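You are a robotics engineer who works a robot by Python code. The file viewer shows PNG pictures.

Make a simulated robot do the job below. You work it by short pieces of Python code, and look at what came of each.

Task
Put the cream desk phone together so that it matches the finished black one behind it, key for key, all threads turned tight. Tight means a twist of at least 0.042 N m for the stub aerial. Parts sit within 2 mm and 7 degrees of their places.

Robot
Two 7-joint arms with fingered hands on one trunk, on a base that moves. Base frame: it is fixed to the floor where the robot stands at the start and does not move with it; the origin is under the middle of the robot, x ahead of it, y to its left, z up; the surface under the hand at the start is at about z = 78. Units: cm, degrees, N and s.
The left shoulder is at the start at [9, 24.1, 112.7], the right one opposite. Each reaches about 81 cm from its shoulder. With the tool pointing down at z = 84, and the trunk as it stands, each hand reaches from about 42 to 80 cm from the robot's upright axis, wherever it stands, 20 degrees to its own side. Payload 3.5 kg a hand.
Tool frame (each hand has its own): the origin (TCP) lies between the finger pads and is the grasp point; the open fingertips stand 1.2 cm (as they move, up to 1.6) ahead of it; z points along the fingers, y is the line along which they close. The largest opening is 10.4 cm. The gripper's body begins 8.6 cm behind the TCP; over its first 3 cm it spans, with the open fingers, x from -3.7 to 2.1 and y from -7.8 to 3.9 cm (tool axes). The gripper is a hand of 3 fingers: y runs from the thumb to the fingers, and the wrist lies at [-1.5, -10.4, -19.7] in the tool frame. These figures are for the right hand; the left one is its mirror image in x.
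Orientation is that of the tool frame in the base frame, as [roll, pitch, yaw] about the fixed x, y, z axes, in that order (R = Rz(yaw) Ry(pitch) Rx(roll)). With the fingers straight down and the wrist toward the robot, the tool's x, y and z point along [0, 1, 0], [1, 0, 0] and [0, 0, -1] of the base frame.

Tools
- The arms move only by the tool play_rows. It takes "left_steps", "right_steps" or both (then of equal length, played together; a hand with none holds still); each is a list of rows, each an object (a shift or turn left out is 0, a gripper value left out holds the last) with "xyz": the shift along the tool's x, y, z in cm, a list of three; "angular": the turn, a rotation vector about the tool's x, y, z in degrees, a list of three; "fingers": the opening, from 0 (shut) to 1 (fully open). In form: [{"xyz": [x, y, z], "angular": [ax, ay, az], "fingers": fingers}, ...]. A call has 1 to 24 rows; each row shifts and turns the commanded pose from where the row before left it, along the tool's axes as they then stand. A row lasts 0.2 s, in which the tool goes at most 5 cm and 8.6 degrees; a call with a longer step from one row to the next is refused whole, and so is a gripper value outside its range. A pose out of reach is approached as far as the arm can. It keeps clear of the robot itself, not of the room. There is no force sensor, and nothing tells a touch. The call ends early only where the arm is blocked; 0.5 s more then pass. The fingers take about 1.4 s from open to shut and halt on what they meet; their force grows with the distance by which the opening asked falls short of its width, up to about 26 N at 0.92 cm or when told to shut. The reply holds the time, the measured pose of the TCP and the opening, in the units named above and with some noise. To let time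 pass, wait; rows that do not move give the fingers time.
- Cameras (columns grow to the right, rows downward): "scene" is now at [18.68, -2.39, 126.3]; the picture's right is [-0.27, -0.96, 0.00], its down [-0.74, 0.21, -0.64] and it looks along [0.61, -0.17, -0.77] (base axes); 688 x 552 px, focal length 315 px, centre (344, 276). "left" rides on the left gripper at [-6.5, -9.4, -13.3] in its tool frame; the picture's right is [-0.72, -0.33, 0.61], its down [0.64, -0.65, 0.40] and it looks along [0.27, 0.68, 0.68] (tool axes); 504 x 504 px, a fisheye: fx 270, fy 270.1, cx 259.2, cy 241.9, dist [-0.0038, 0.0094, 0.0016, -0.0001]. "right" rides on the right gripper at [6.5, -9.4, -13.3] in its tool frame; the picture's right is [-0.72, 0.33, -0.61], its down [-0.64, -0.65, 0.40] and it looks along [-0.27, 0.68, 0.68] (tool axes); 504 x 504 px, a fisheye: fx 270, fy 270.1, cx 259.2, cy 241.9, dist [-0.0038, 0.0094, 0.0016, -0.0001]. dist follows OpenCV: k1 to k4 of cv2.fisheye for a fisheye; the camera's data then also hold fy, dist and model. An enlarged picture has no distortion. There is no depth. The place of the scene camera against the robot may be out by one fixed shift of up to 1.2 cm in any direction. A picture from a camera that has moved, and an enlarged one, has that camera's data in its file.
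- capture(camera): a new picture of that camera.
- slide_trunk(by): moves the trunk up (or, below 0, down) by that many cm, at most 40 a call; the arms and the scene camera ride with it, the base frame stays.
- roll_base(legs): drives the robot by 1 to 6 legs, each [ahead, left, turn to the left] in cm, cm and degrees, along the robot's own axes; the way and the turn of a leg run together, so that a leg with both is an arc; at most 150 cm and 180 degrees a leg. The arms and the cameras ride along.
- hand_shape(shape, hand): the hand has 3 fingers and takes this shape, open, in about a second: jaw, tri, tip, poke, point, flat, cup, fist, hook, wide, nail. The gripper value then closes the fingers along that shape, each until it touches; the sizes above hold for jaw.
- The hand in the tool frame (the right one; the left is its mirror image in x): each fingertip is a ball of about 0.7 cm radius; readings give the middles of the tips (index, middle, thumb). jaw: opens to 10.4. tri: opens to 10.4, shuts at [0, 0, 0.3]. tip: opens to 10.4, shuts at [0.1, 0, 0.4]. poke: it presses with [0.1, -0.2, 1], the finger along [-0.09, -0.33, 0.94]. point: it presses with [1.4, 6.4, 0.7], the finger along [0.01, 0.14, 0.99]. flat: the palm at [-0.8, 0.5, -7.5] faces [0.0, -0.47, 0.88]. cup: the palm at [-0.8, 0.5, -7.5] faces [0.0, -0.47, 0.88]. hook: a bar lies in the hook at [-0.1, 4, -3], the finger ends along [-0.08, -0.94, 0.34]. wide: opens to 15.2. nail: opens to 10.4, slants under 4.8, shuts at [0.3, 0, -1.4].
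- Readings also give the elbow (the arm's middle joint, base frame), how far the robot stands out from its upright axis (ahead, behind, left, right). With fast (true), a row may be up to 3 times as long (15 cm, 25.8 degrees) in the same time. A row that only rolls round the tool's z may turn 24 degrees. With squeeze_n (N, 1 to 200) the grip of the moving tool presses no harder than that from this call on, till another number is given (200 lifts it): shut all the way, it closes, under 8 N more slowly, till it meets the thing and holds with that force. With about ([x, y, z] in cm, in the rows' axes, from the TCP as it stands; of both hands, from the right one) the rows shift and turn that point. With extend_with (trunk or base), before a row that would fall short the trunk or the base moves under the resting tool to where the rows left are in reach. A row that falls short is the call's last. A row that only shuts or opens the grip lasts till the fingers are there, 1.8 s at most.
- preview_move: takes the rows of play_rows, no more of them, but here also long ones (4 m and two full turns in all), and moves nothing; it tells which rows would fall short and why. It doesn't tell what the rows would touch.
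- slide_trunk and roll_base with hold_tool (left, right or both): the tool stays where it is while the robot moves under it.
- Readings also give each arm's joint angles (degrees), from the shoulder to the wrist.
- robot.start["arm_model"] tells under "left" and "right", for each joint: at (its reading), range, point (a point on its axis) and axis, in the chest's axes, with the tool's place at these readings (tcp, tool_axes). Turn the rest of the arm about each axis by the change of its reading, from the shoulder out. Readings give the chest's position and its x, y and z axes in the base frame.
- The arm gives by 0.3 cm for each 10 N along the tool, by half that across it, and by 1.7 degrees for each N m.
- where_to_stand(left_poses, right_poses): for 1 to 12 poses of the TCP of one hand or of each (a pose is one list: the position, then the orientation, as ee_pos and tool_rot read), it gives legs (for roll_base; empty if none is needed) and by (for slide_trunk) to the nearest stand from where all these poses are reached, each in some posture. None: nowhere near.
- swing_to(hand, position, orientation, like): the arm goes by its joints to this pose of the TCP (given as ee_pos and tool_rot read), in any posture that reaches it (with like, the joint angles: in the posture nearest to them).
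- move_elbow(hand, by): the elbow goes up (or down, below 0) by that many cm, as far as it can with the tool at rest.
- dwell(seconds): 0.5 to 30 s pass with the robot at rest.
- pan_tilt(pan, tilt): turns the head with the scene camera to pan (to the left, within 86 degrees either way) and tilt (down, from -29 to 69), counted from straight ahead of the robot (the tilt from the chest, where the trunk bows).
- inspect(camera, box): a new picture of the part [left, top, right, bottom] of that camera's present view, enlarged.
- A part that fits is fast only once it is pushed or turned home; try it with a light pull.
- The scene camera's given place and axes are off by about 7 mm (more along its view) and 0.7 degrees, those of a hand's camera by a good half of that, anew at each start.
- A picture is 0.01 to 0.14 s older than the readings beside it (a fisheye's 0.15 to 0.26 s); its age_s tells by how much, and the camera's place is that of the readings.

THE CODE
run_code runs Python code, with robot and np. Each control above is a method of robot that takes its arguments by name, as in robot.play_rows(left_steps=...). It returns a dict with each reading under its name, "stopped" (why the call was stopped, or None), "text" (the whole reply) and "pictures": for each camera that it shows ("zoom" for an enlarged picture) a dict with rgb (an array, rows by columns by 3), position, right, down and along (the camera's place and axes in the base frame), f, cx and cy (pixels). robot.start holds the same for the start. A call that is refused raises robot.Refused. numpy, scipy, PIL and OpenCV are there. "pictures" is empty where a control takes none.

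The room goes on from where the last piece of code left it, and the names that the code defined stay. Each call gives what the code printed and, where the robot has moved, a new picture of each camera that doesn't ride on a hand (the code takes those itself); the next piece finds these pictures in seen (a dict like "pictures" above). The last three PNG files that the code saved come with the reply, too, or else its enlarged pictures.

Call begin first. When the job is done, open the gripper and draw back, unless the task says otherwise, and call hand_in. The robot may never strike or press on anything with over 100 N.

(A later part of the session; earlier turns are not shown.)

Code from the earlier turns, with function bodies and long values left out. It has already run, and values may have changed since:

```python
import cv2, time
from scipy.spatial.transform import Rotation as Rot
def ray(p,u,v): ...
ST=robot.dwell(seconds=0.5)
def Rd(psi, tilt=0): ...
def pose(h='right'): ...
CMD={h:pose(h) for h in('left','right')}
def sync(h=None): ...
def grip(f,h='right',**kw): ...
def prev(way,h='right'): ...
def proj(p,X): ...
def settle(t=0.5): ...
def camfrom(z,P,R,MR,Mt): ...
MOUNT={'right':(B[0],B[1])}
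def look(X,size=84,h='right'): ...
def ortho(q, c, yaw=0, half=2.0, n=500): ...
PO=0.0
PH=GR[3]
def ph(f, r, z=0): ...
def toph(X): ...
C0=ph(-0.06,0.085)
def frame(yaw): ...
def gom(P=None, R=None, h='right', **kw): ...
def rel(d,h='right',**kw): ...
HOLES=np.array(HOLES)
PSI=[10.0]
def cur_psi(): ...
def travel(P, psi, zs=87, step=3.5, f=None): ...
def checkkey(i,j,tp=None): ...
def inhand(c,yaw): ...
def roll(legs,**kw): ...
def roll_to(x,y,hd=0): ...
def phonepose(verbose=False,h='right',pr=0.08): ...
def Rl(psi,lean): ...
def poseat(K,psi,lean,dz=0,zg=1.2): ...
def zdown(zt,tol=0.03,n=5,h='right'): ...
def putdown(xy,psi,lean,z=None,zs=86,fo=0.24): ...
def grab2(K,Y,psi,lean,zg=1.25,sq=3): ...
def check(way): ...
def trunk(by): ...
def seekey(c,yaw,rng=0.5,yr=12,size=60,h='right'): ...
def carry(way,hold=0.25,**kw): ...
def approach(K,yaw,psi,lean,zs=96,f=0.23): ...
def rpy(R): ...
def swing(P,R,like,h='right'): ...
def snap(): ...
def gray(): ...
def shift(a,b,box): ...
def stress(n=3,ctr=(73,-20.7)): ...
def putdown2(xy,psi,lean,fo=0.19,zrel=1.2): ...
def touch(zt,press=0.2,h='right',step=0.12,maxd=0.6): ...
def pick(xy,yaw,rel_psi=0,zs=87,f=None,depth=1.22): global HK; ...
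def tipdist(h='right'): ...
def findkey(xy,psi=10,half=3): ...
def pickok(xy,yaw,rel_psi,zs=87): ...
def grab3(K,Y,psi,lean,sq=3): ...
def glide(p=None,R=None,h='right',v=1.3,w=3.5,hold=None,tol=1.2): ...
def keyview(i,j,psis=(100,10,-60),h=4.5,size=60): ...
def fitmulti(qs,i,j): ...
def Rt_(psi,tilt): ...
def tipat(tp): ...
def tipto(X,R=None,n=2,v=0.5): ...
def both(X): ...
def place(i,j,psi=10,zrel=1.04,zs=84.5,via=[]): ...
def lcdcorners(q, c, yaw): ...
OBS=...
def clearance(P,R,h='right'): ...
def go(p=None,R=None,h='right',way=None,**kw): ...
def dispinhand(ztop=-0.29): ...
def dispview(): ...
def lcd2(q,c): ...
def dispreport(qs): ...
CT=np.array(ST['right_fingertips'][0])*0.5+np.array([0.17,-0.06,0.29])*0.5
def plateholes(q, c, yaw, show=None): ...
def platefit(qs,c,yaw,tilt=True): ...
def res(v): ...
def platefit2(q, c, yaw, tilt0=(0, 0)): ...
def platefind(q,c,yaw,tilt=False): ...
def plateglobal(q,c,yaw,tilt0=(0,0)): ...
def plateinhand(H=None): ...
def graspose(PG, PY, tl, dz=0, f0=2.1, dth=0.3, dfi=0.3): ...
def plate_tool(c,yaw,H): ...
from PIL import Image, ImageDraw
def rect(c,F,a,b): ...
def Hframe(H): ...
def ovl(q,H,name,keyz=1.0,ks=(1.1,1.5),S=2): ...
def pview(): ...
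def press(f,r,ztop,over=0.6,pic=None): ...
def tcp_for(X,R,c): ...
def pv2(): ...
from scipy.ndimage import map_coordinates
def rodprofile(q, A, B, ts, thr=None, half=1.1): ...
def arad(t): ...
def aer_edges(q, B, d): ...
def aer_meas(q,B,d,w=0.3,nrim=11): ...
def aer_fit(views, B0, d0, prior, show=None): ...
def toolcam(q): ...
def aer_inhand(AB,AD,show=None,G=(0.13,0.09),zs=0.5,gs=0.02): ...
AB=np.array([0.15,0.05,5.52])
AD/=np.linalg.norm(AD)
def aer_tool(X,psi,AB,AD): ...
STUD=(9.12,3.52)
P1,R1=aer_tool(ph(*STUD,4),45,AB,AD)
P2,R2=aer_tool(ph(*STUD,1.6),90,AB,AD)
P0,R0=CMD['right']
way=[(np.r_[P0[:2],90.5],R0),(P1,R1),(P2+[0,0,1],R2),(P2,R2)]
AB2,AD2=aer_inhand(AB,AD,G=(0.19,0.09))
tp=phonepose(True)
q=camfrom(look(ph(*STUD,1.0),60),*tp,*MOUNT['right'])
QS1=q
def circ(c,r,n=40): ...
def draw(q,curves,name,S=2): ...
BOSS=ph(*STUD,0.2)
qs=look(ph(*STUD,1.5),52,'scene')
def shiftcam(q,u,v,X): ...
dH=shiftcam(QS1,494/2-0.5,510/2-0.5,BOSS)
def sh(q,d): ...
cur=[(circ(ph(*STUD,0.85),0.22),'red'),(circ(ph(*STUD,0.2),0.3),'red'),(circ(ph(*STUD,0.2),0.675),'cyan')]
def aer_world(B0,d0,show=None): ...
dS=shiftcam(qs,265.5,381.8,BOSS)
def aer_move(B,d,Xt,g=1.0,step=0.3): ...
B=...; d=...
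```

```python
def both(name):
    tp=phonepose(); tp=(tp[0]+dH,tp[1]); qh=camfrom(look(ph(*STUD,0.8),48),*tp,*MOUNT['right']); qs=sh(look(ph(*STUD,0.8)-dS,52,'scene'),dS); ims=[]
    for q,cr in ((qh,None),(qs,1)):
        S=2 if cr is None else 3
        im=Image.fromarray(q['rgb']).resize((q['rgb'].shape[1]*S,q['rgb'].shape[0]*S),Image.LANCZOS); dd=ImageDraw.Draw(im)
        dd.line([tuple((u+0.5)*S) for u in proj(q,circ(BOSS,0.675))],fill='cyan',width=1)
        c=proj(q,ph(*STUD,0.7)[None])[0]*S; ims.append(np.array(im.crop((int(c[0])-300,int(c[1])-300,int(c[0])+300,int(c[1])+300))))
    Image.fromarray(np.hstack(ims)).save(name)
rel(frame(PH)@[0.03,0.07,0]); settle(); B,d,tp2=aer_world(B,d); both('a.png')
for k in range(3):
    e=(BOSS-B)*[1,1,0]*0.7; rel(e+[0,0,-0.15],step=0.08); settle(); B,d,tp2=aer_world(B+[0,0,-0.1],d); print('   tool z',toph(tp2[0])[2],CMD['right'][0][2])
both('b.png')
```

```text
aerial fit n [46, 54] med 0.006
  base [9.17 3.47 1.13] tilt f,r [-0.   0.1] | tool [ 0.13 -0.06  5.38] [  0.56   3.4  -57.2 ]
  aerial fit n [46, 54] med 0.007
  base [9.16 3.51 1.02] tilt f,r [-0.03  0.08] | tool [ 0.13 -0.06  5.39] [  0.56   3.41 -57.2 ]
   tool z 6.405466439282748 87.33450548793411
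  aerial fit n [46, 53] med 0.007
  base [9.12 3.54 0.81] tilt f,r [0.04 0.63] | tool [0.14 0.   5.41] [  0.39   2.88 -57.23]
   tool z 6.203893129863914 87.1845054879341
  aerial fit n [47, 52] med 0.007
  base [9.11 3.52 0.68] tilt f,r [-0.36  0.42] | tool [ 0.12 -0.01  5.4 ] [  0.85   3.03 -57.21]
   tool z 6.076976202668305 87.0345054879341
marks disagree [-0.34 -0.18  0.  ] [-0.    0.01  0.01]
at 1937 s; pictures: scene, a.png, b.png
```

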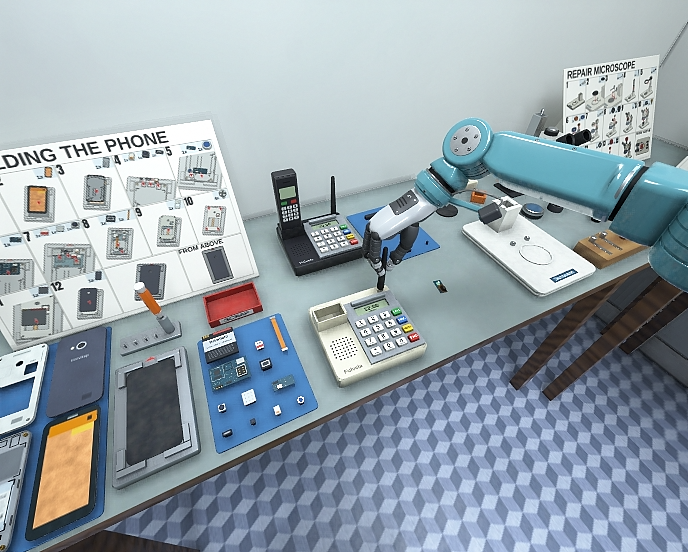

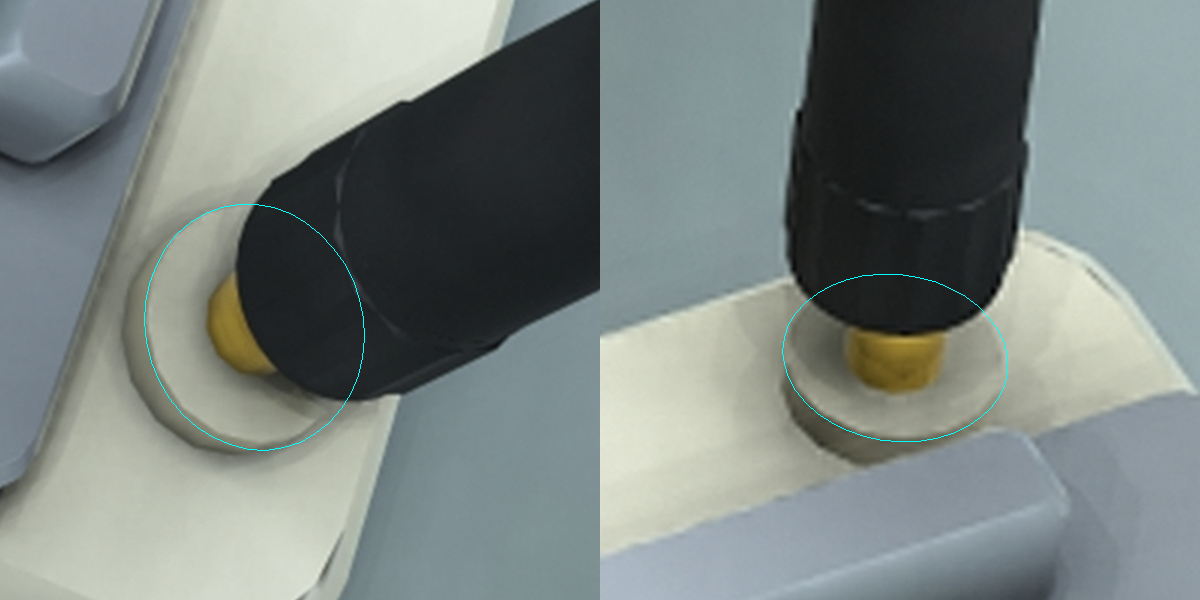

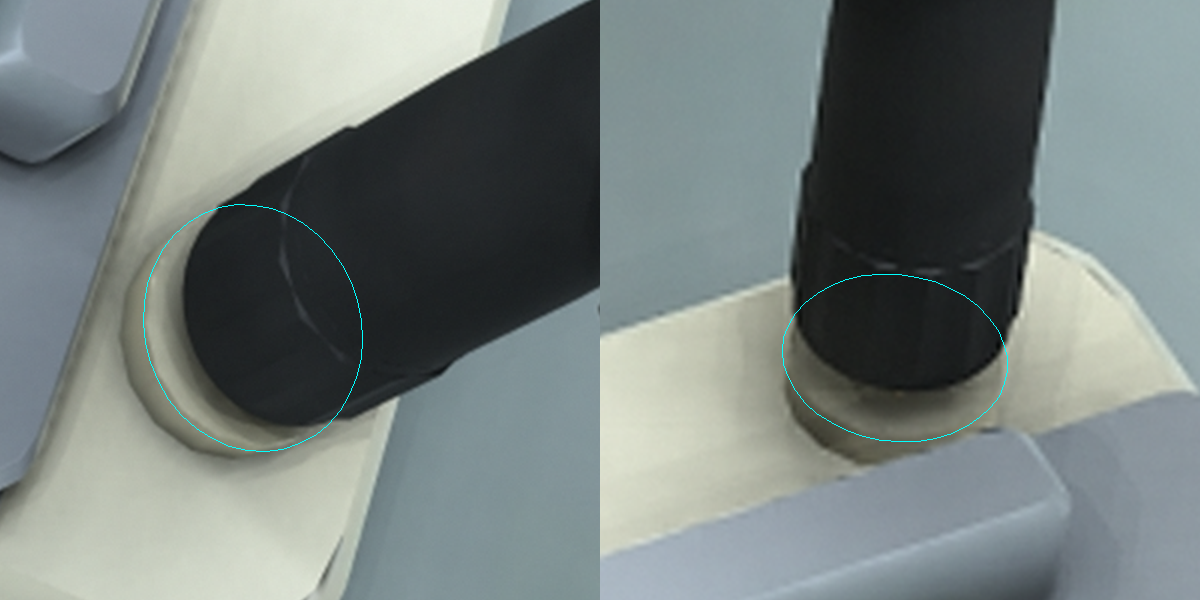

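```python
for k in range(4):
    z0=B[2]; rel([0,0,-0.1],step=0.05); settle(); B,d,tp2=aer_world(B+[0,0,-0.05],d); print('   tool z',toph(tp2[0])[2],CMD['right'][0][2],ST['right_fingertips'])
    if z0-B[2]<0.025 and k>0: break
both('b.png')
```

```text
aerial fit n [46, 54] med 0.008
  base [9.11 3.52 0.68] tilt f,r [-0.33  0.38] | tool [0.13 0.   5.39] [  0.84   3.09 -57.21]
   tool z 6.059143563578274 86.9345054879341 [[0.93, 0.94, 0.39], [-0.84, 0.34, 0.4], [0.04, -0.76, 0.14]]
  aerial fit n [44, 54] med 0.008
  base [9.1  3.52 0.71] tilt f,r [-0.36  0.31] | tool [0.13 0.   5.3 ] [  0.78   3.2  -57.21]
   tool z 5.997506517144174 86.83450548793411 [[0.93, 0.94, 0.39], [-0.84, 0.34, 0.4], [0.15, -0.75, 0.18]]
at 1939 s; pictures: scene, b.png
```

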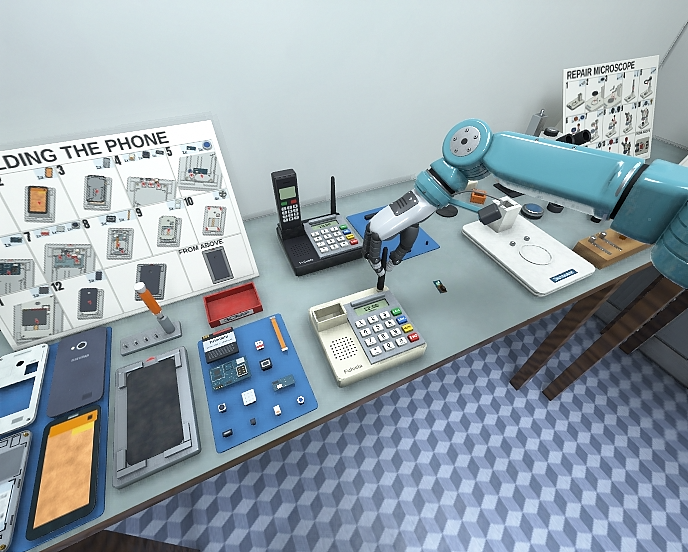

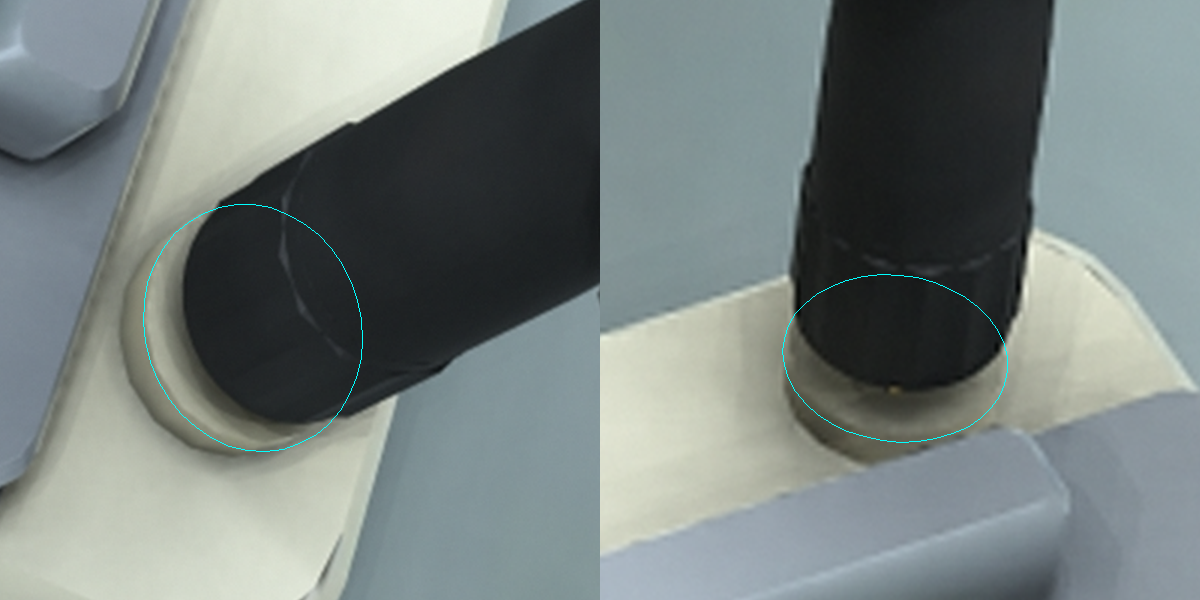

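```python
def Rz_(a): return Rot.from_euler('z',a,degrees=True).as_matrix()
def turn(da,ax,dz=0,w=7.5):
    # ax: point of the aerial's axis in the tool frame; the tool turns about the upright through it
    Pc,Rc=CMD['right']; S=Pc+Rc@np.array(ax); n=max(2,int(np.ceil(abs(da)/w)))
    go(way=[(S+Rz_(da*i/n)@(Pc-S)+[0,0,dz*i/n],Rz_(da*i/n)@Rc) for i in range(1,n+1)],step=5,ang=8.6,quiet=True); cur_psi()
AX=tp2[1].T@(B+d*5.0-tp2[0]); print(AX)
for k in range(4):
    turn(-45,AX,-0.02); settle(); B,d,tp2=aer_world(B,d,'c.png'); e=(BOSS-(tp2[0]+tp2[1]@AX))*[1,1,0]
    print('   psi',round(cur_psi()),'tool z',round(toph(tp2[0])[2],2),'cmd',round(CMD['right'][0][2],2),'e',e,ST['right_fingertips'])
    if np.linalg.norm(e)>0.06: rel(e*0.7)
both('b.png')
```

```text
[0.2  0.28 0.31]
  aerial fit n [44, 49] med 0.009
  base [9.12 3.53 0.66] tilt f,r [-0.76  0.14] | tool [ 0.13 -0.01  5.3 ] [  0.91   2.92 -57.22]
   psi 45 tool z 5.95 cmd 86.81 e [ 0.02  0.01 -0.  ] [[0.93, 0.94, 0.39], [-0.93, 0.37, 0.42], [0.13, -0.9, 0.27]]
  aerial fit n [44, 38] med 0.015
  base [9.09 3.54 0.69] tilt f,r [0.42 0.54] | tool [ 0.09 -0.09  5.31] [  0.49   4.32 -57.13]
   psi 0 tool z 5.99 cmd 86.79 e [-0.01 -0.   -0.  ] [[0.79, 0.88, 0.39], [-0.88, 0.28, 0.39], [0.1, -0.81, 0.26]]
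  aerial fit n [41, 35] med 0.011
  base [9.07 3.5  0.71] tilt f,r [-0.07  0.62] | tool [ 0.1  -0.11  5.29] [  0.81   4.23 -57.14]
   psi -45 tool z 5.99 cmd 86.77 e [ 0.01  0.04 -0.  ] [[0.9, 0.89, 0.4], [-0.94, 0.36, 0.42], [-0.01, -0.86, 0.24]]
  aerial fit n [44, 47] med 0.008
  base [9.09 3.51 0.66] tilt f,r [-0.43  0.43] | tool [ 0.11 -0.11  5.29] [  0.85   4.05 -57.15]
   psi -90 tool z 5.95 cmd 86.75 e [ 0.05  0.08 -0.  ] [[0.93, 0.8, 0.4], [-1.0, 0.41, 0.4], [-0.01, -0.86, 0.24]]
at 1948 s; pictures: scene, c.png, b.png
```

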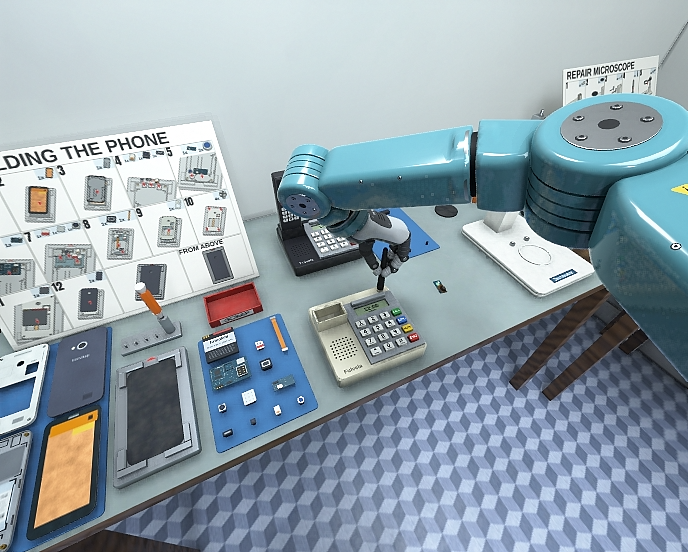

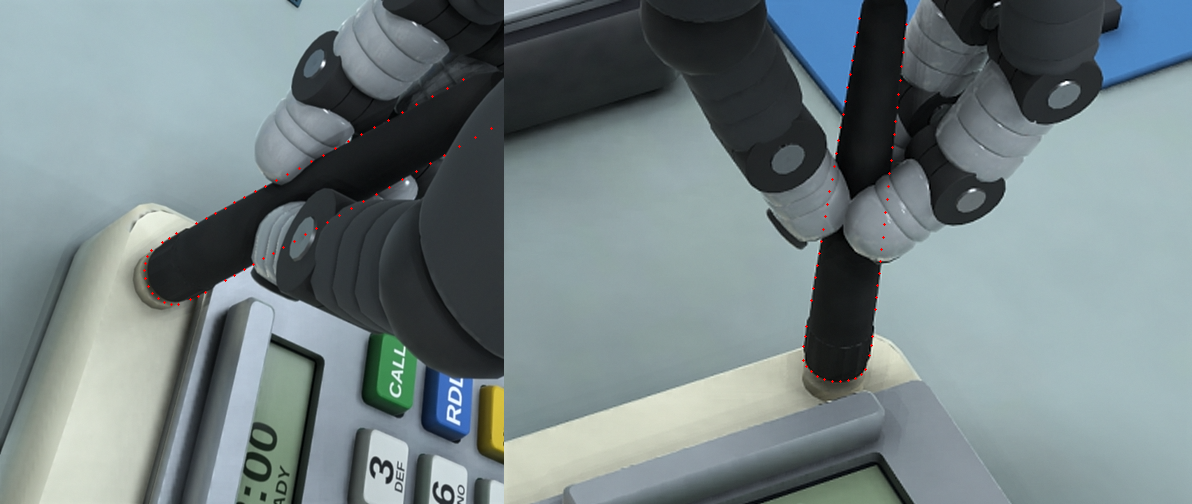

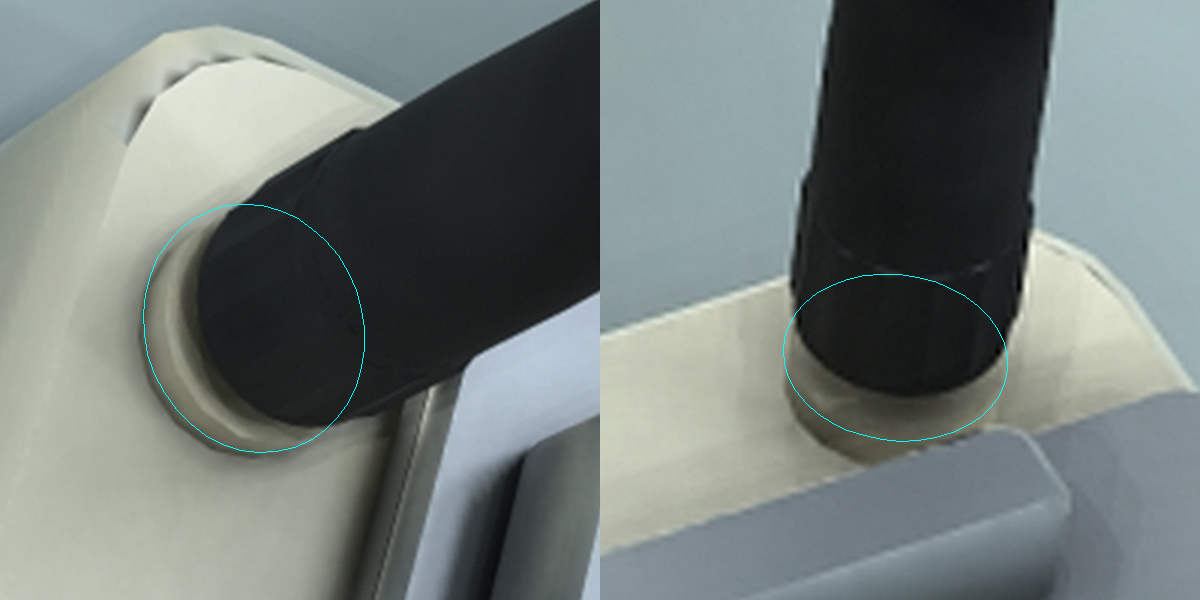

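```python
def gapz():
    # height of the aerial's base over the boss, from the scene camera alone (axis taken on the stud)
    qs=sh(look(ph(*STUD,0.8)-dS,52,'scene'),dS); g=qs['rgb'].astype(float).max(2)
    v=qs['position']-BOSS; v[2]=0; v/=np.linalg.norm(v); n=np.cross([0,0,1],v); out=[]
    for a in np.radians([-25,-12,0,12,25]):
        zs=np.arange(1.2,-0.35,-0.005); X=BOSS+0.685*(v*np.cos(a)+n*np.sin(a))+zs[:,None]*[0,0,1]; uv=proj(qs,X); p=map_coordinates(g,[uv[:,1]+PO,uv[:,0]+PO],order=1)
        dv=(p[10:]-p[:-10])*(p[:-10]<60); out.append(zs[dv.argmax()+5])
    return round(float(np.median(out)),3)
print('gap',gapz())
turn(-30,AX,-0.01); settle(); print('gap',gapz())
grip(0,squeeze_n=4)
for k in range(3):
    rel([0,0,0.2],step=0.1); settle(); tp=phonepose(); print('gap',gapz(),'tool z',toph(tp[0])[2]+dH[2],CMD['right'][0][2])
both('b.png')
```

```text
gap 0.415
gap 0.405
gap 0.25 [[0.93, 0.8, 0.4], [-0.91, 0.38, 0.34], [0.01, -0.88, 0.22]]
gap 0.405 tool z 6.01558892850565 86.94450548793412
gap 0.435 tool z 6.059589675594154 87.14450548793413
gap 0.495 tool z 6.157377894570999 87.34450548793413
at 1954 s; pictures: scene, b.png
```

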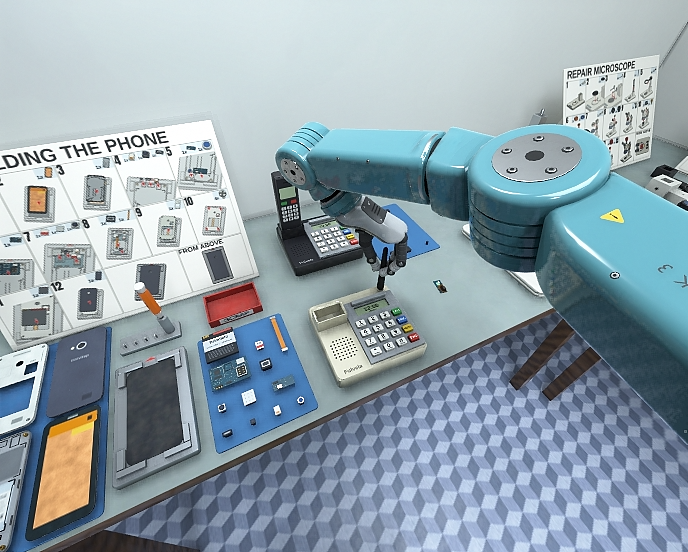

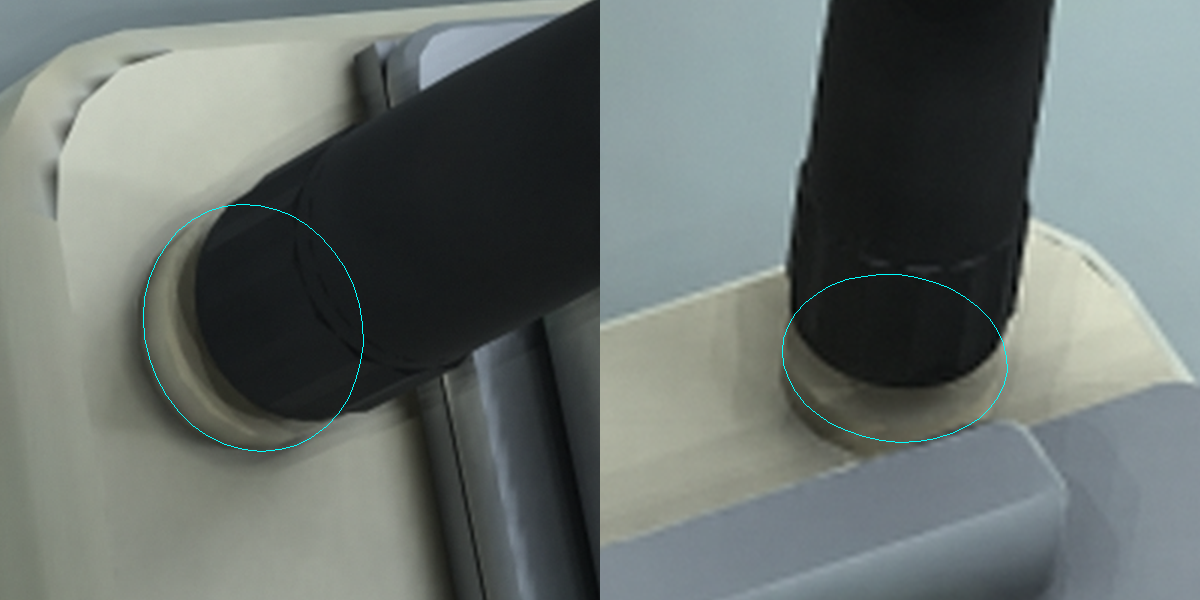

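```python
rel([0,0,-0.42],step=0.1); settle(); print('gap',gapz())
grip(0.25); settle(); print('gap free',gapz())
AXT=np.array([0.05,0.2,0.37])
def regrip(psi,sq,t=5.0,gap=0.3):
    G=ph(*STUD,0.2+gap+t)
    a0=cur_psi(); n=int(np.ceil(abs(psi-a0)/20))
    way=[(G-Rd(a)@AXT,Rd(a)) for a in np.linspace(a0,psi,n+1)]
    off=CMD['right'][0]-pose()[0]; off[2]=0
    go(way=way[:1],step=0.4,ang=2,quiet=True)
    rows=[]; go(way=way[1:],step=5,ang=8.6,quiet=True); cur_psi(); settle()
    for k in range(2):
        tp=phonepose(); e=G-(tp[0]+dH+tp[1]@AXT)
        if np.linalg.norm(e[:2])<0.06: break
        rel(e); settle()
    grip(0.15); grip(0,squeeze_n=sq)
regrip(110,6,gap=0.4); settle(); print('gap',gapz())
for k in range(2):
    turn(-115,AXT,-0.03); settle(); tp=phonepose(); e=(BOSS-(tp[0]+dH+tp[1]@AXT))*[1,1,0]; print(round(cur_psi()),'gap',gapz(),e,ST['right_fingertips'])
both('b.png')
```

```text
gap 0.41
gap 2.66 [[0.91, 2.11, 0.38], [-0.88, 2.12, 0.24], [0.02, -2.02, 0.32]]
gap free 0.425
gap 1.61 [[0.8, 1.61, 0.41], [-0.85, 1.48, 0.41], [0.06, -1.51, 0.31]]
gap 0.22 [[0.83, 0.8, 0.55], [-0.86, 0.64, 0.42], [0.01, -0.99, 0.33]]
gap 0.425
-365 gap 0.395 [-0.02  0.08 -0.  ] [[0.94, 0.8, 0.45], [-1.01, 0.66, 0.35], [0.01, -1.08, 0.15]]
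-480 gap 0.415 [ 0.08 -0.01 -0.  ] [[0.86, 0.76, 0.5], [-0.9, 0.7, 0.41], [0.02, -0.94, 0.38]]
at 1979 s; pictures: scene, b.png
```

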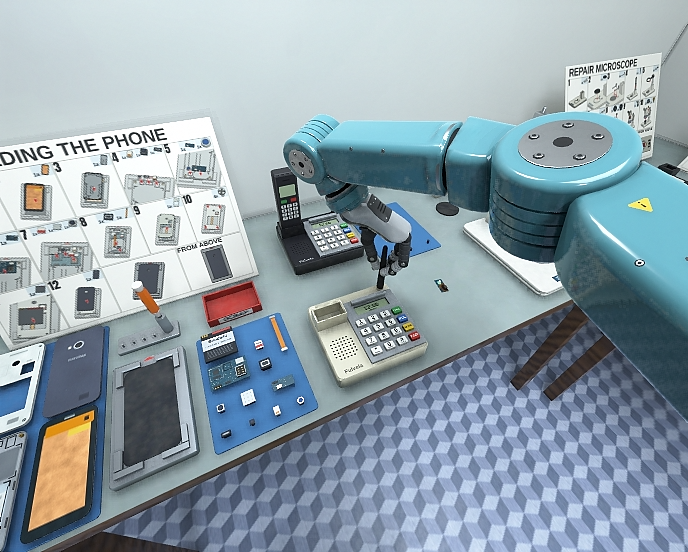

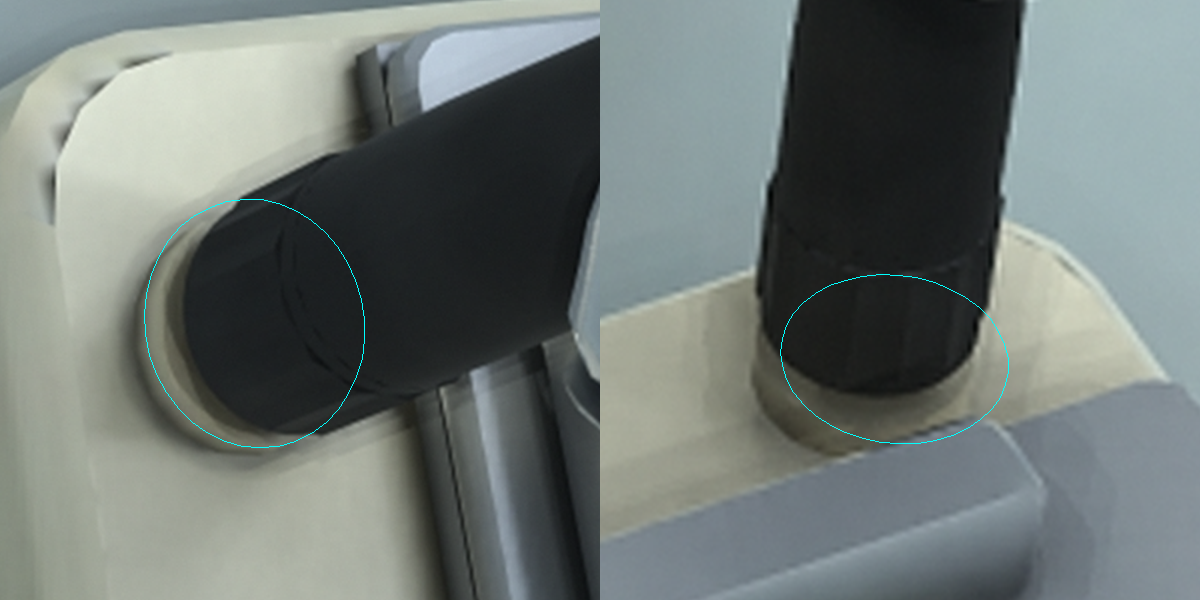

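```python
PSI[0]=-120; print(cur_psi(),ST['chest position'],ST['trunk travel left (down, up)'],ST['right_joint angles'])
grip(0.25); rel([0,0,-0.1])
D=[]
for k in range(4): settle(); tp=phonepose(pr=0.3); D.append(np.r_[tp[0]-pose()[0],np.degrees(Rot.from_matrix(tp[1]@pose()[1].T).as_rotvec())])
print(np.array(D),np.mean(D,0))
QREF=sh(qs,dS); OREF=ortho(QREF,BOSS,-22,2.6,260)
def scene_align():
    q=sh(look(ph(*STUD,0.8)-dS,52,'scene'),dS); O=ortho(q,BOSS,-22,2.6,260)
    a=cv2.cvtColor(OREF,cv2.COLOR_RGB2GRAY).astype(np.float32); b=cv2.cvtColor(O,cv2.COLOR_RGB2GRAY).astype(np.float32)
    T=a[175:235,40:220]; r=cv2.matchTemplate(b,T,cv2.TM_CCOEFF_NORMED); _,m,_,(x,y)=cv2.minMaxLoc(r)
    sub=lambda l,c,r_:0.5*(l-r_)/(l-2*c+r_)
    dx=x+sub(*r[y,x-1:x+2])-40; dy=y+sub(*r[y-1:y+2,x])-175
    s=frame(-22)@[-dy*0.02,dx*0.02,0]
    return sh(q,-s),s,m,np.hstack([OREF,O])
def gapz(verbose=False):
    qs,s,m,im=scene_align(); g=qs['rgb'].astype(float).max(2)
    v=qs['position']-BOSS; v[2]=0; v/=np.linalg.norm(v); n=np.cross([0,0,1],v); out=[]
    for a in np.radians([-25,-12,0,12,25]):
        zs=np.arange(1.2,-0.35,-0.005); X=BOSS+0.685*(v*np.cos(a)+n*np.sin(a))+zs[:,None]*[0,0,1]; uv=proj(qs,X); p=map_coordinates(g,[uv[:,1]+PO,uv[:,0]+PO],order=1)
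        dv=(p[10:]-p[:-10])*(p[:-10]<60); out.append(zs[dv.argmax()+5])
    if verbose: Image.fromarray(im).save('a.png')
    return 'gap %.3f shift %s match %.2f'%(np.median(out),s[:2],m)
print(gapz(True))
```

```text
-120.0 [-0.24, 19.3, 111.06] [-20.6, 54.9] [106.4, 5.8, -109.6, 49.9, 94.1, -113.3, 161.0]
gap 2.56 [[0.93, 2.01, 0.38], [-0.83, 1.98, 0.34], [0.01, -2.13, 0.31]]
[[-0.19 -0.16  0.07 -0.03 -0.03 -0.51]
 [-0.19 -0.16  0.06 -0.01 -0.04 -0.51]
 [-0.18 -0.16  0.07 -0.04 -0.03 -0.48]
 [-0.18 -0.16  0.06 -0.04 -0.02 -0.47]] [-0.18 -0.16  0.07 -0.03 -0.03 -0.49]
gap 0.365 shift [0.1  0.17] match 0.93
at 1983 s; pictures: scene, a.png
```

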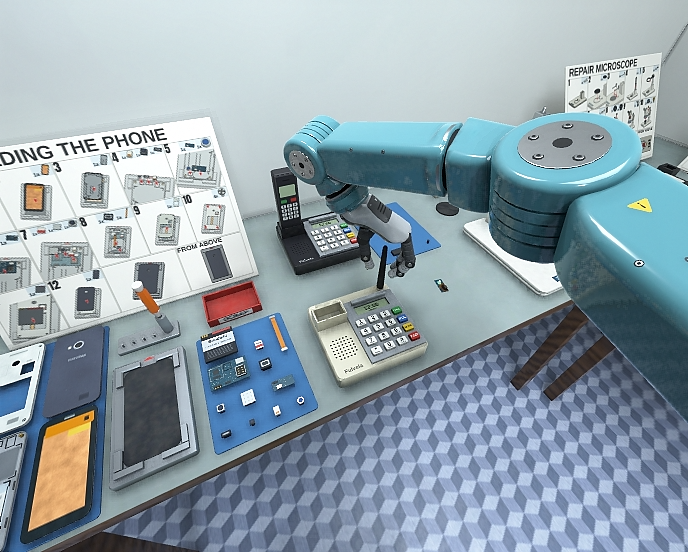

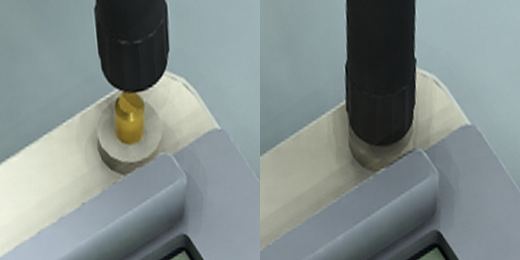

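```python
BOSS0=BOSS.copy(); STUD0=ph(*STUD,0.8).copy()
def reloc(n=3):
    global C0,PH,HOLES,BOSS
    D=[];Pm=[]
    for k in range(n):
        settle(); tp=phonepose(pr=0.3); Pm.append(pose()[0]); D.append(np.r_[tp[0]-pose()[0],np.degrees(Rot.from_matrix(tp[1]@pose()[1].T).as_rotvec())])
    D=np.mean(D,0); Pm=np.mean(Pm,0); W=Rz_(-D[5]); m=lambda X:np.array([1,1,0])*(Pm+(np.array(X)-Pm-D[:3])@W.T)+np.array([0,0,1])*X
    C0=m(C0); HOLES=m(HOLES); PH=PH-D[5]; BOSS=ph(*STUD,0.2); print('  phone now',C0,round(PH,2),'moved',-D[:2],round(-D[5],2))
def scene_align():
    q=sh(look(STUD0-dS,52,'scene'),dS); O=ortho(q,BOSS0,-22,2.6,260)
    a=cv2.cvtColor(OREF,cv2.COLOR_RGB2GRAY).astype(np.float32); b=cv2.cvtColor(O,cv2.COLOR_RGB2GRAY).astype(np.float32)
    T=a[178:225,60:200]; r=cv2.matchTemplate(b,T,cv2.TM_CCOEFF_NORMED); _,m,_,(x,y)=cv2.minMaxLoc(r[1:-1,1:-1]); x+=1;y+=1
    sub=lambda l,c,r_:0.5*(l-r_)/(l-2*c+r_)
    dx=x+sub(*r[y,x-1:x+2])-60; dy=y+sub(*r[y-1:y+2,x])-178
    s=frame(-22)@[-dy*0.02,dx*0.02,0]
    return sh(q,-s),s,m,np.hstack([OREF,O])
def gapz(verbose=False):
    global GAP
    qs,s,m,im=scene_align(); g=qs['rgb'].astype(float).max(2)
    v=qs['position']-BOSS0; v[2]=0; v/=np.linalg.norm(v); n=np.cross([0,0,1],v); out=[]
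    for a in np.radians([-25,-12,0,12,25]):
        zs=np.arange(1.2,-0.35,-0.005); X=BOSS0+0.685*(v*np.cos(a)+n*np.sin(a))+zs[:,None]*[0,0,1]; uv=proj(qs,X); p=map_coordinates(g,[uv[:,1]+PO,uv[:,0]+PO],order=1)
        dv=(p[10:]-p[:-10])*(p[:-10]<60); out.append(zs[dv.argmax()+5])
    if verbose: Image.fromarray(im).save('a.png')
    GAP=float(np.median(out)); return 'gap %.3f shift %s match %.2f'%(GAP,s[:2],m)
def turn(da,ax,dz=0,w=7.5):
    a0=cur_psi(); Pc,Rc=CMD['right']; S=Pc+Rc@np.array(ax); n=max(2,int(np.ceil(abs(da)/w)))
    go(way=[(S+Rz_(da*i/n)@(Pc-S)+[0,0,dz*i/n],Rz_(da*i/n)@Rc) for i in range(1,n+1)],step=5,ang=8.6,quiet=True); PSI[0]=a0+da; cur_psi()
AXT=np.array([0.03,0.12,0.37])
def regrip(psi,sq,t=5.0,gap=0.3,rl=True):
    G=ph(*STUD,0.2+gap+t); a0=cur_psi(); n=max(1,int(np.ceil(abs(psi-a0)/20)))
    way=[(G-Rd(a)@AXT,Rd(a)) for a in np.linspace(a0,psi,n+1)]
    go(way=way[:1],step=0.4,ang=2,quiet=True); go(way=way[1:],step=5,ang=8.6,quiet=True); PSI[0]=psi; cur_psi(); settle()
    if rl: reloc(2); G=ph(*STUD,0.2+gap+t)
    for k in range(3):
        tp=phonepose(); e=G-(tp[0]+tp[1]@AXT)
        if np.linalg.norm(e[:2])<0.05 or k==2: break
        rel(e); settle()
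    grip(0.15); grip(0,squeeze_n=sq); settle(); tp=phonepose(); return tp[1].T@(G-tp[0])
reloc()
for s_ in range(2):
    AX=regrip(100,5,gap=GAP); print('AX',AX,gapz())
    turn(-190,AX,-0.053); settle(); grip(0.25); settle(); print(round(cur_psi()),gapz(True))
```

```text
phone now [40.75  2.87 81.03] 11.02 moved [0.18 0.16] 0.48
Traceback (most recent call last):
  File "code165", line 42, in <module>
    AX=regrip(100,5,gap=GAP); print('AX',AX,gapz())
                        ^^^
NameError: name 'GAP' is not defined
at 1985 s; pictures: scene, 3446_zoom.png, 3448_zoom.png, 3449_zoom.png
```

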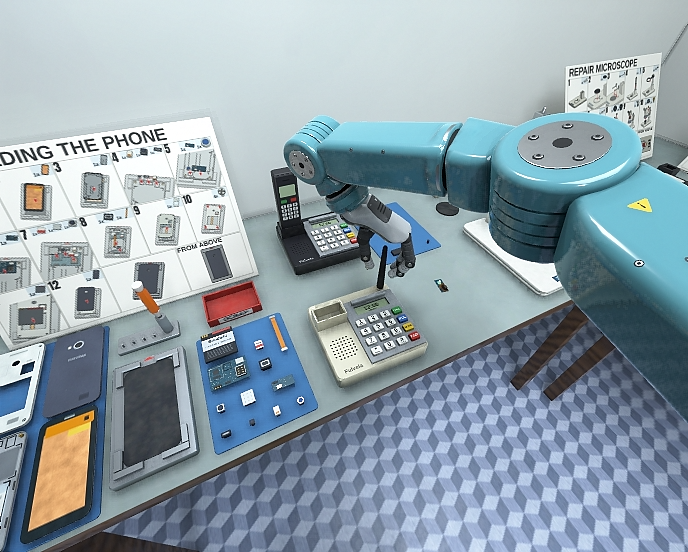

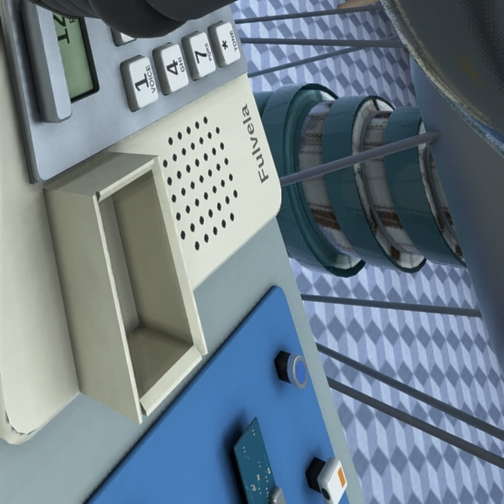

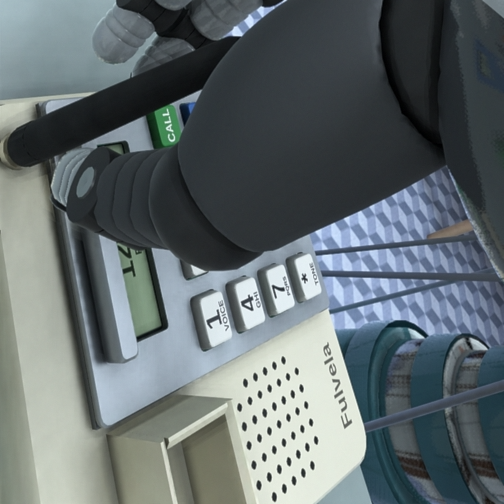

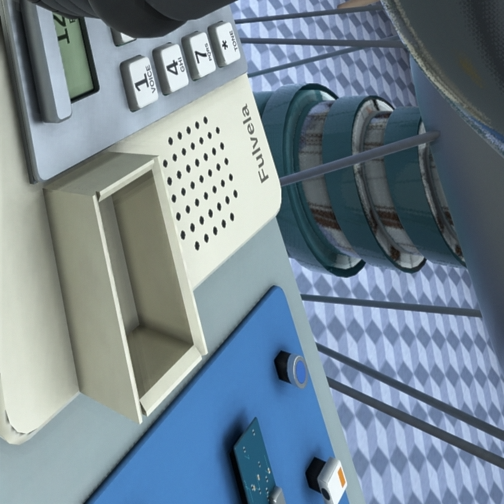

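```python
print(gapz())
for s_ in range(2):
    AX=regrip(100,5,gap=GAP,rl=False); print('AX',AX,gapz())
    turn(-190,AX,-0.053); settle(); grip(0.25); settle(); print(round(cur_psi()),gapz(True))
```

```text
gap 0.410 shift [0.08 0.21] match 0.94
gap 1.6 [[0.93, 1.53, 0.48], [-0.9, 1.5, 0.34], [0.03, -1.51, 0.27]]
gap 0.19 [[0.95, 0.8, 0.46], [-0.84, 0.69, 0.4], [-0.05, -1.09, 0.32]]
AX [0.06 0.02 0.32] gap 0.355 shift [0.1  0.15] match 0.98
gap 2.58 [[0.92, 2.0, 0.37], [-0.86, 2.0, 0.34], [-0.01, -2.13, 0.31]]
-90 gap 0.310 shift [0.15 0.05] match 0.96
gap 1.75 [[0.93, 1.49, 0.42], [-0.82, 1.36, 0.35], [0.07, -1.48, 0.24]]
gap 0.51 [[0.94, 0.82, 0.38], [-0.89, 0.8, 0.31], [0.04, -1.05, 0.33]]
AX [0.02 0.1  0.27] gap 0.320 shift [0.15 0.06] match 0.98
gap 2.56 [[0.89, 2.03, 0.36], [-0.88, 1.98, 0.4], [0.02, -2.07, 0.25]]
-90 gap 0.275 shift [0.16 0.08] match 0.97
at 2027 s; pictures: scene, a.png
```

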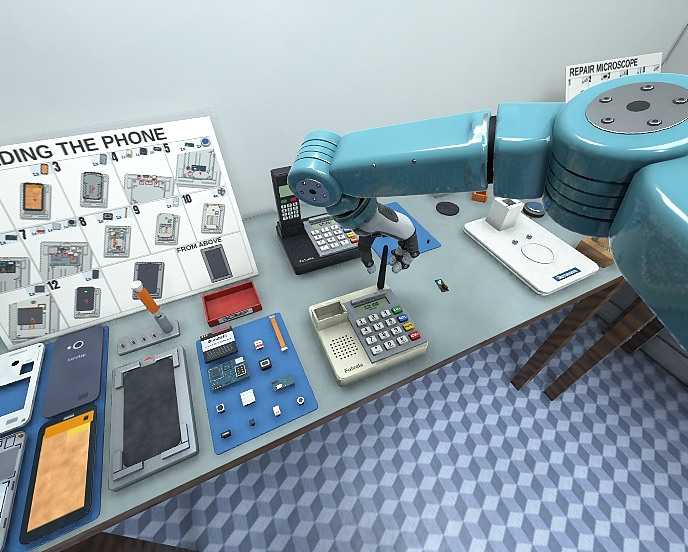

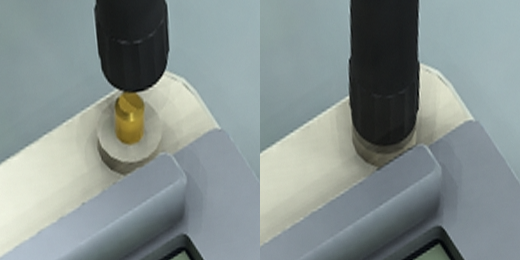

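```python
import contextlib, io
def phoneoff():
    tp=phonepose(pr=0.3); return np.r_[(pose()[0]-tp[0])[:2],-np.degrees(Rot.from_matrix(tp[1]@pose()[1].T).as_rotvec())[2]]
def stroke(sq,da=190,parts=2):
    with contextlib.redirect_stdout(io.StringIO()): AX=regrip(100,sq,gap=max(GAP,0),rl=False)
    s='  start '+gapz()+' off %s'%phoneoff(); g0=GAP; y0=phoneoff()[2]
    for k in range(parts):
        turn(-da/parts,AX,-0.04*da/190/parts); settle(); o=phoneoff(); s+='\n    psi %d %s off %s'%(cur_psi(),gapz(),o)
        if abs(o[2]-y0)>1.2: s+=' PHONE TURNS'; break
    with contextlib.redirect_stdout(io.StringIO()): grip(0.25)
    settle(); s+='\n    free '+gapz(True); print(s); return g0-GAP,o[2]-y0
for s_ in range(4):
    dg,dy=stroke(5)
    if dg<0.015 or abs(dy)>1.0: break
both('b.png')
```

```text
start gap 0.245 shift [0.18 0.06] match 0.99 off [-0.09 -0.03 -0.09]
    psi 5 gap 0.160 shift [0.2  0.01] match 0.98 off [ 0.   -0.17 -0.34]
    psi -90 gap 0.200 shift [0.17 0.09] match 0.97 off [ 0.03 -0.02 -0.19]
    free gap 0.100 shift [0.17 0.1 ] match 0.96
  start gap 0.200 shift [0.18 0.08] match 0.98 off [-0.12 -0.14 -0.17]
    psi 5 gap 0.145 shift [0.29 0.14] match 0.97 off [0.03 0.08 0.35]
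    psi -90 gap 0.100 shift [0.25 0.23] match 0.97 off [0.13 0.04 0.34]
    free gap 0.090 shift [0.25 0.2 ] match 0.96
  start gap 0.095 shift [0.25 0.21] match 0.98 off [ 0.08 -0.03  0.2 ]
    psi 5 gap 0.010 shift [0.3  0.14] match 0.97 off [0.1  0.01 0.36]
    psi -90 gap 0.100 shift [0.25 0.17] match 0.97 off [ 0.27 -0.1   0.2 ]
    free gap 0.110 shift [0.25 0.2 ] match 0.96
at 2095 s; pictures: scene, a.png, b.png
```

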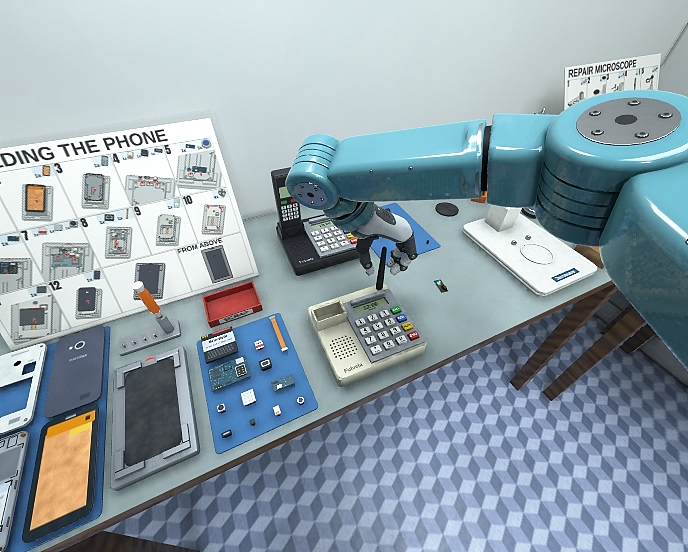

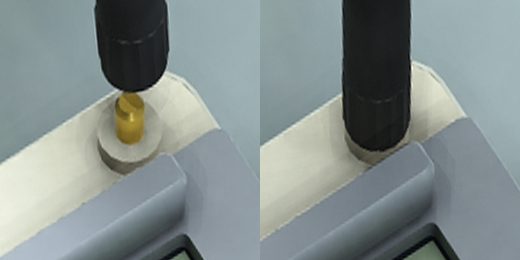

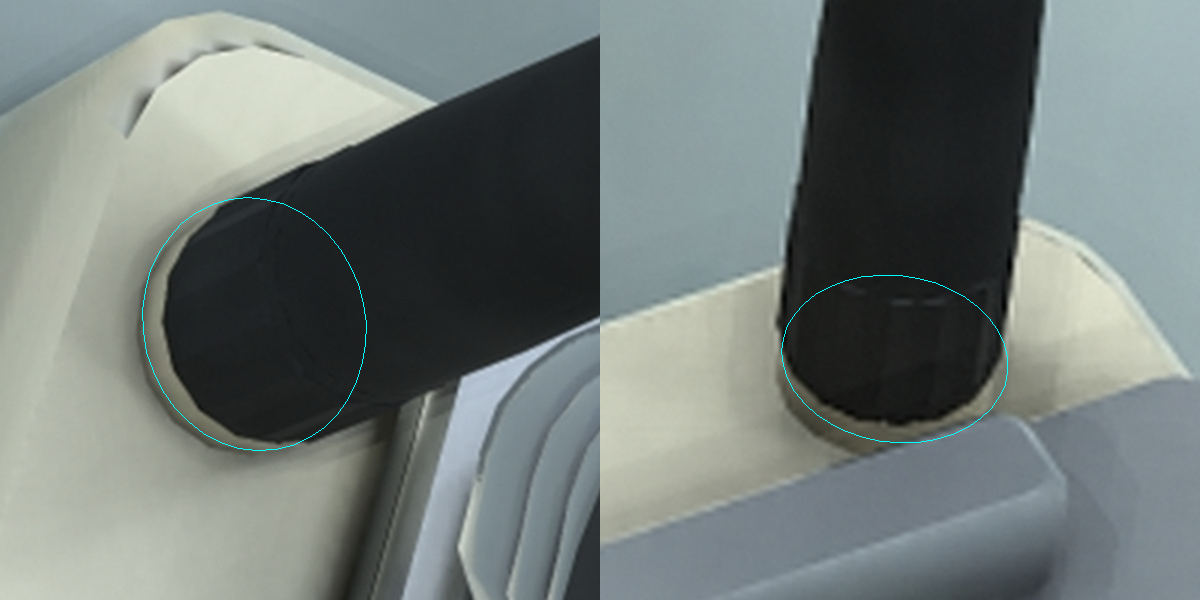

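```python
def band(half=75):
    tp=phonepose(pr=0.2); q=camfrom(look(ph(*STUD,0.8),45),*tp,*MOUNT['right'])
    v=q['position']-BOSS; a0=np.degrees(np.arctan2(v[1],v[0])); A=np.radians(a0+np.linspace(-half,half,300)); Z=np.linspace(1.7,-0.5,220)
    X=BOSS+np.stack([0.685*np.cos(A)[None]+0*Z[:,None],0.685*np.sin(A)[None]+0*Z[:,None],Z[:,None]+0*A[None]],-1)
    uv=proj(q,X.reshape(-1,3)).reshape(220,300,2).astype(np.float32)
    im=cv2.remap(q['rgb'],uv[...,0]+PO,uv[...,1]+PO,cv2.INTER_CUBIC).astype(float).mean(2)
    im=cv2.GaussianBlur(im,(0,0),1.2); m=np.median(im[60:130]); out=np.where(im<m+22,(im-m+14)*6,(im-m-22)*0.9+60)
    out=np.clip(out,0,255).astype(np.uint8); out=np.dstack([out]*3)
    for z in (0,0.1,0.2): y=int((1.7-z)/2.2*219); out[y,:12]=(255,0,0)
    cv2.putText(out,'psi %d'%cur_psi(),(5,14),0,0.45,(255,255,0),1)
    return out,a0
reloc(1)
with contextlib.redirect_stdout(io.StringIO()): AX=regrip(100,5,gap=0.15,rl=False)
L=[band()[0]]; print(phoneoff())
for da in (7,7,7,49,60,53,7):
    turn(-da,AX,-0.04*da/190); settle(); L.append(band()[0]); o=phoneoff(); print(round(cur_psi()),o)
    if abs(o[2])>1.5: break
grip(0.25)
while len(L)%4: L.append(L[0]*0)
Image.fromarray(np.vstack([np.hstack(L[i:i+4]) for i in range(0,len(L),4)])).save('a.png')
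```

```text
phone now [41.01  2.75 81.03] 11.11 moved [ 0.26 -0.11] 0.09
[-0.14  0.08  0.03]
93 [-0.13  0.06  0.01]
86 [-0.12  0.07 -0.02]
79 [-0.13  0.08  0.04]
30 [-0.2   0.02 -0.1 ]
-30 [-0.16 -0.05 -0.59]
-83 [-0.34 -0.12 -1.57]
gap 2.7 [[0.96, 1.98, 0.31], [-0.86, 2.08, 0.39], [-0.05, -2.09, 0.34]]
at 2122 s; pictures: scene, a.png
```

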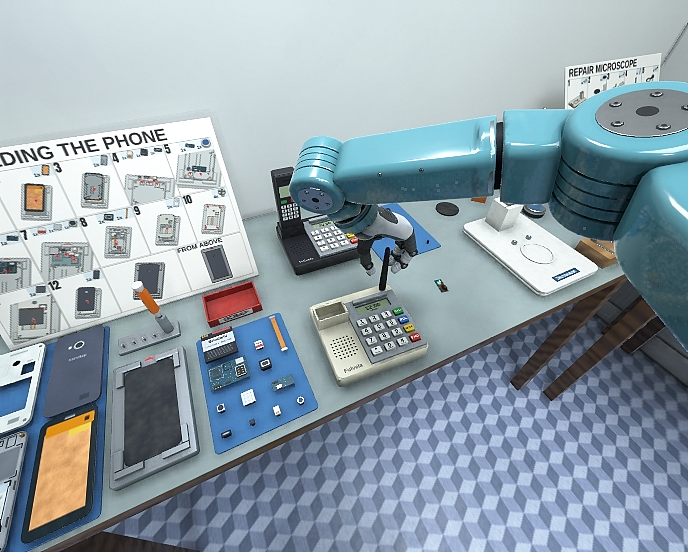

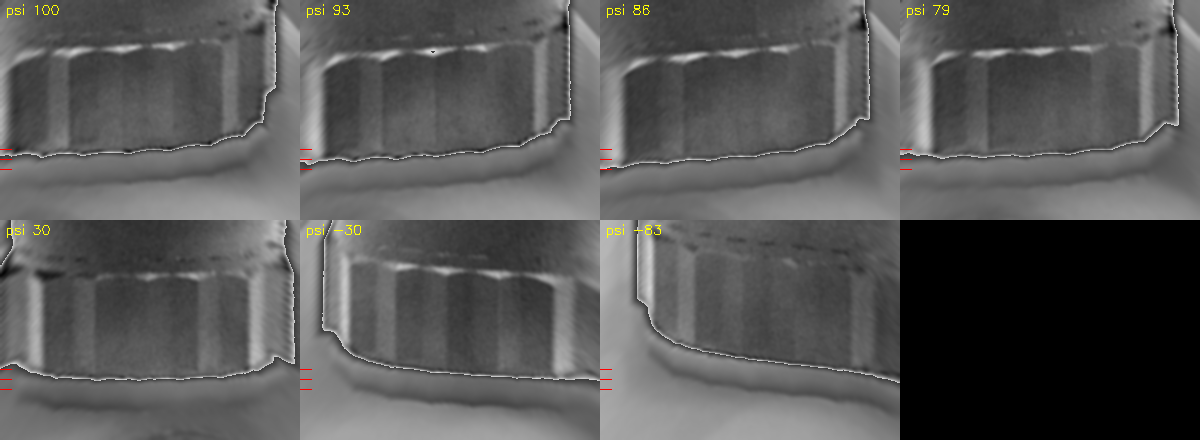

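```python
reloc(1)
G=ph(*STUD,5.2); way=[(G-Rd(a)@AXT,Rd(a)) for a in np.linspace(cur_psi(),100,11)]
go(way=way,step=5,ang=8.6,quiet=True); PSI[0]=100; settle(); reloc(1)
print(toph(HOLES[0]),toph(HOLES.mean(0)),ST['right_joint angles'])
sync('left'); print(pose('left'),ST['left_joint angles'])
RLp=Rt_(-50,-20); CTL=CT*[-1,1,1]
PL=ph(-3.1,-8.3,0.72)-RLp@CTL
prev([(np.array([28,35,100.]),Rd(-30)),(PL+[0,0,8],RLp),(PL,RLp)],'left')
```

```text
phone now [40.56  2.75 81.03] 9.53 moved [-0.49 -0.26] -1.58
  phone now [40.62  2.55 81.03] 9.44 moved [ 0.06 -0.22] -0.09
[ 1.87 -8.98 -0.  ] [ 0.11 -7.8  -0.01] [102.0, 36.0, -97.1, 65.9, 129.0, -71.8, -77.6]
(array([ 28.99,  57.4 , 105.94]), array([[-0.01,  1.  ,  0.  ],
       [ 1.  ,  0.01,  0.  ],
       [ 0.  ,  0.  , -1.  ]])) [61.8, 118.5, -24.2, 135.3, 103.7, -63.7, 33.1]
left hand would fall short: row 1, 2, 3 (row 1: joint 4 at its end (1 is at the shoulder); short by 15.0 cm and 19.0 degrees; another posture of the arm reaches the last pose; with extend_with the robot looks for a place from which the rows are in reach)
left fingertips at the last pose, as now bent (base frame): [[39.3, 5.9, 83.7], [40.7, 6.9, 83.7], [32.7, 14.8, 79.8]]
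at 2130 s; pictures: scene, 3704_zoom.png, 3709_zoom.png, 3710_zoom.png
```

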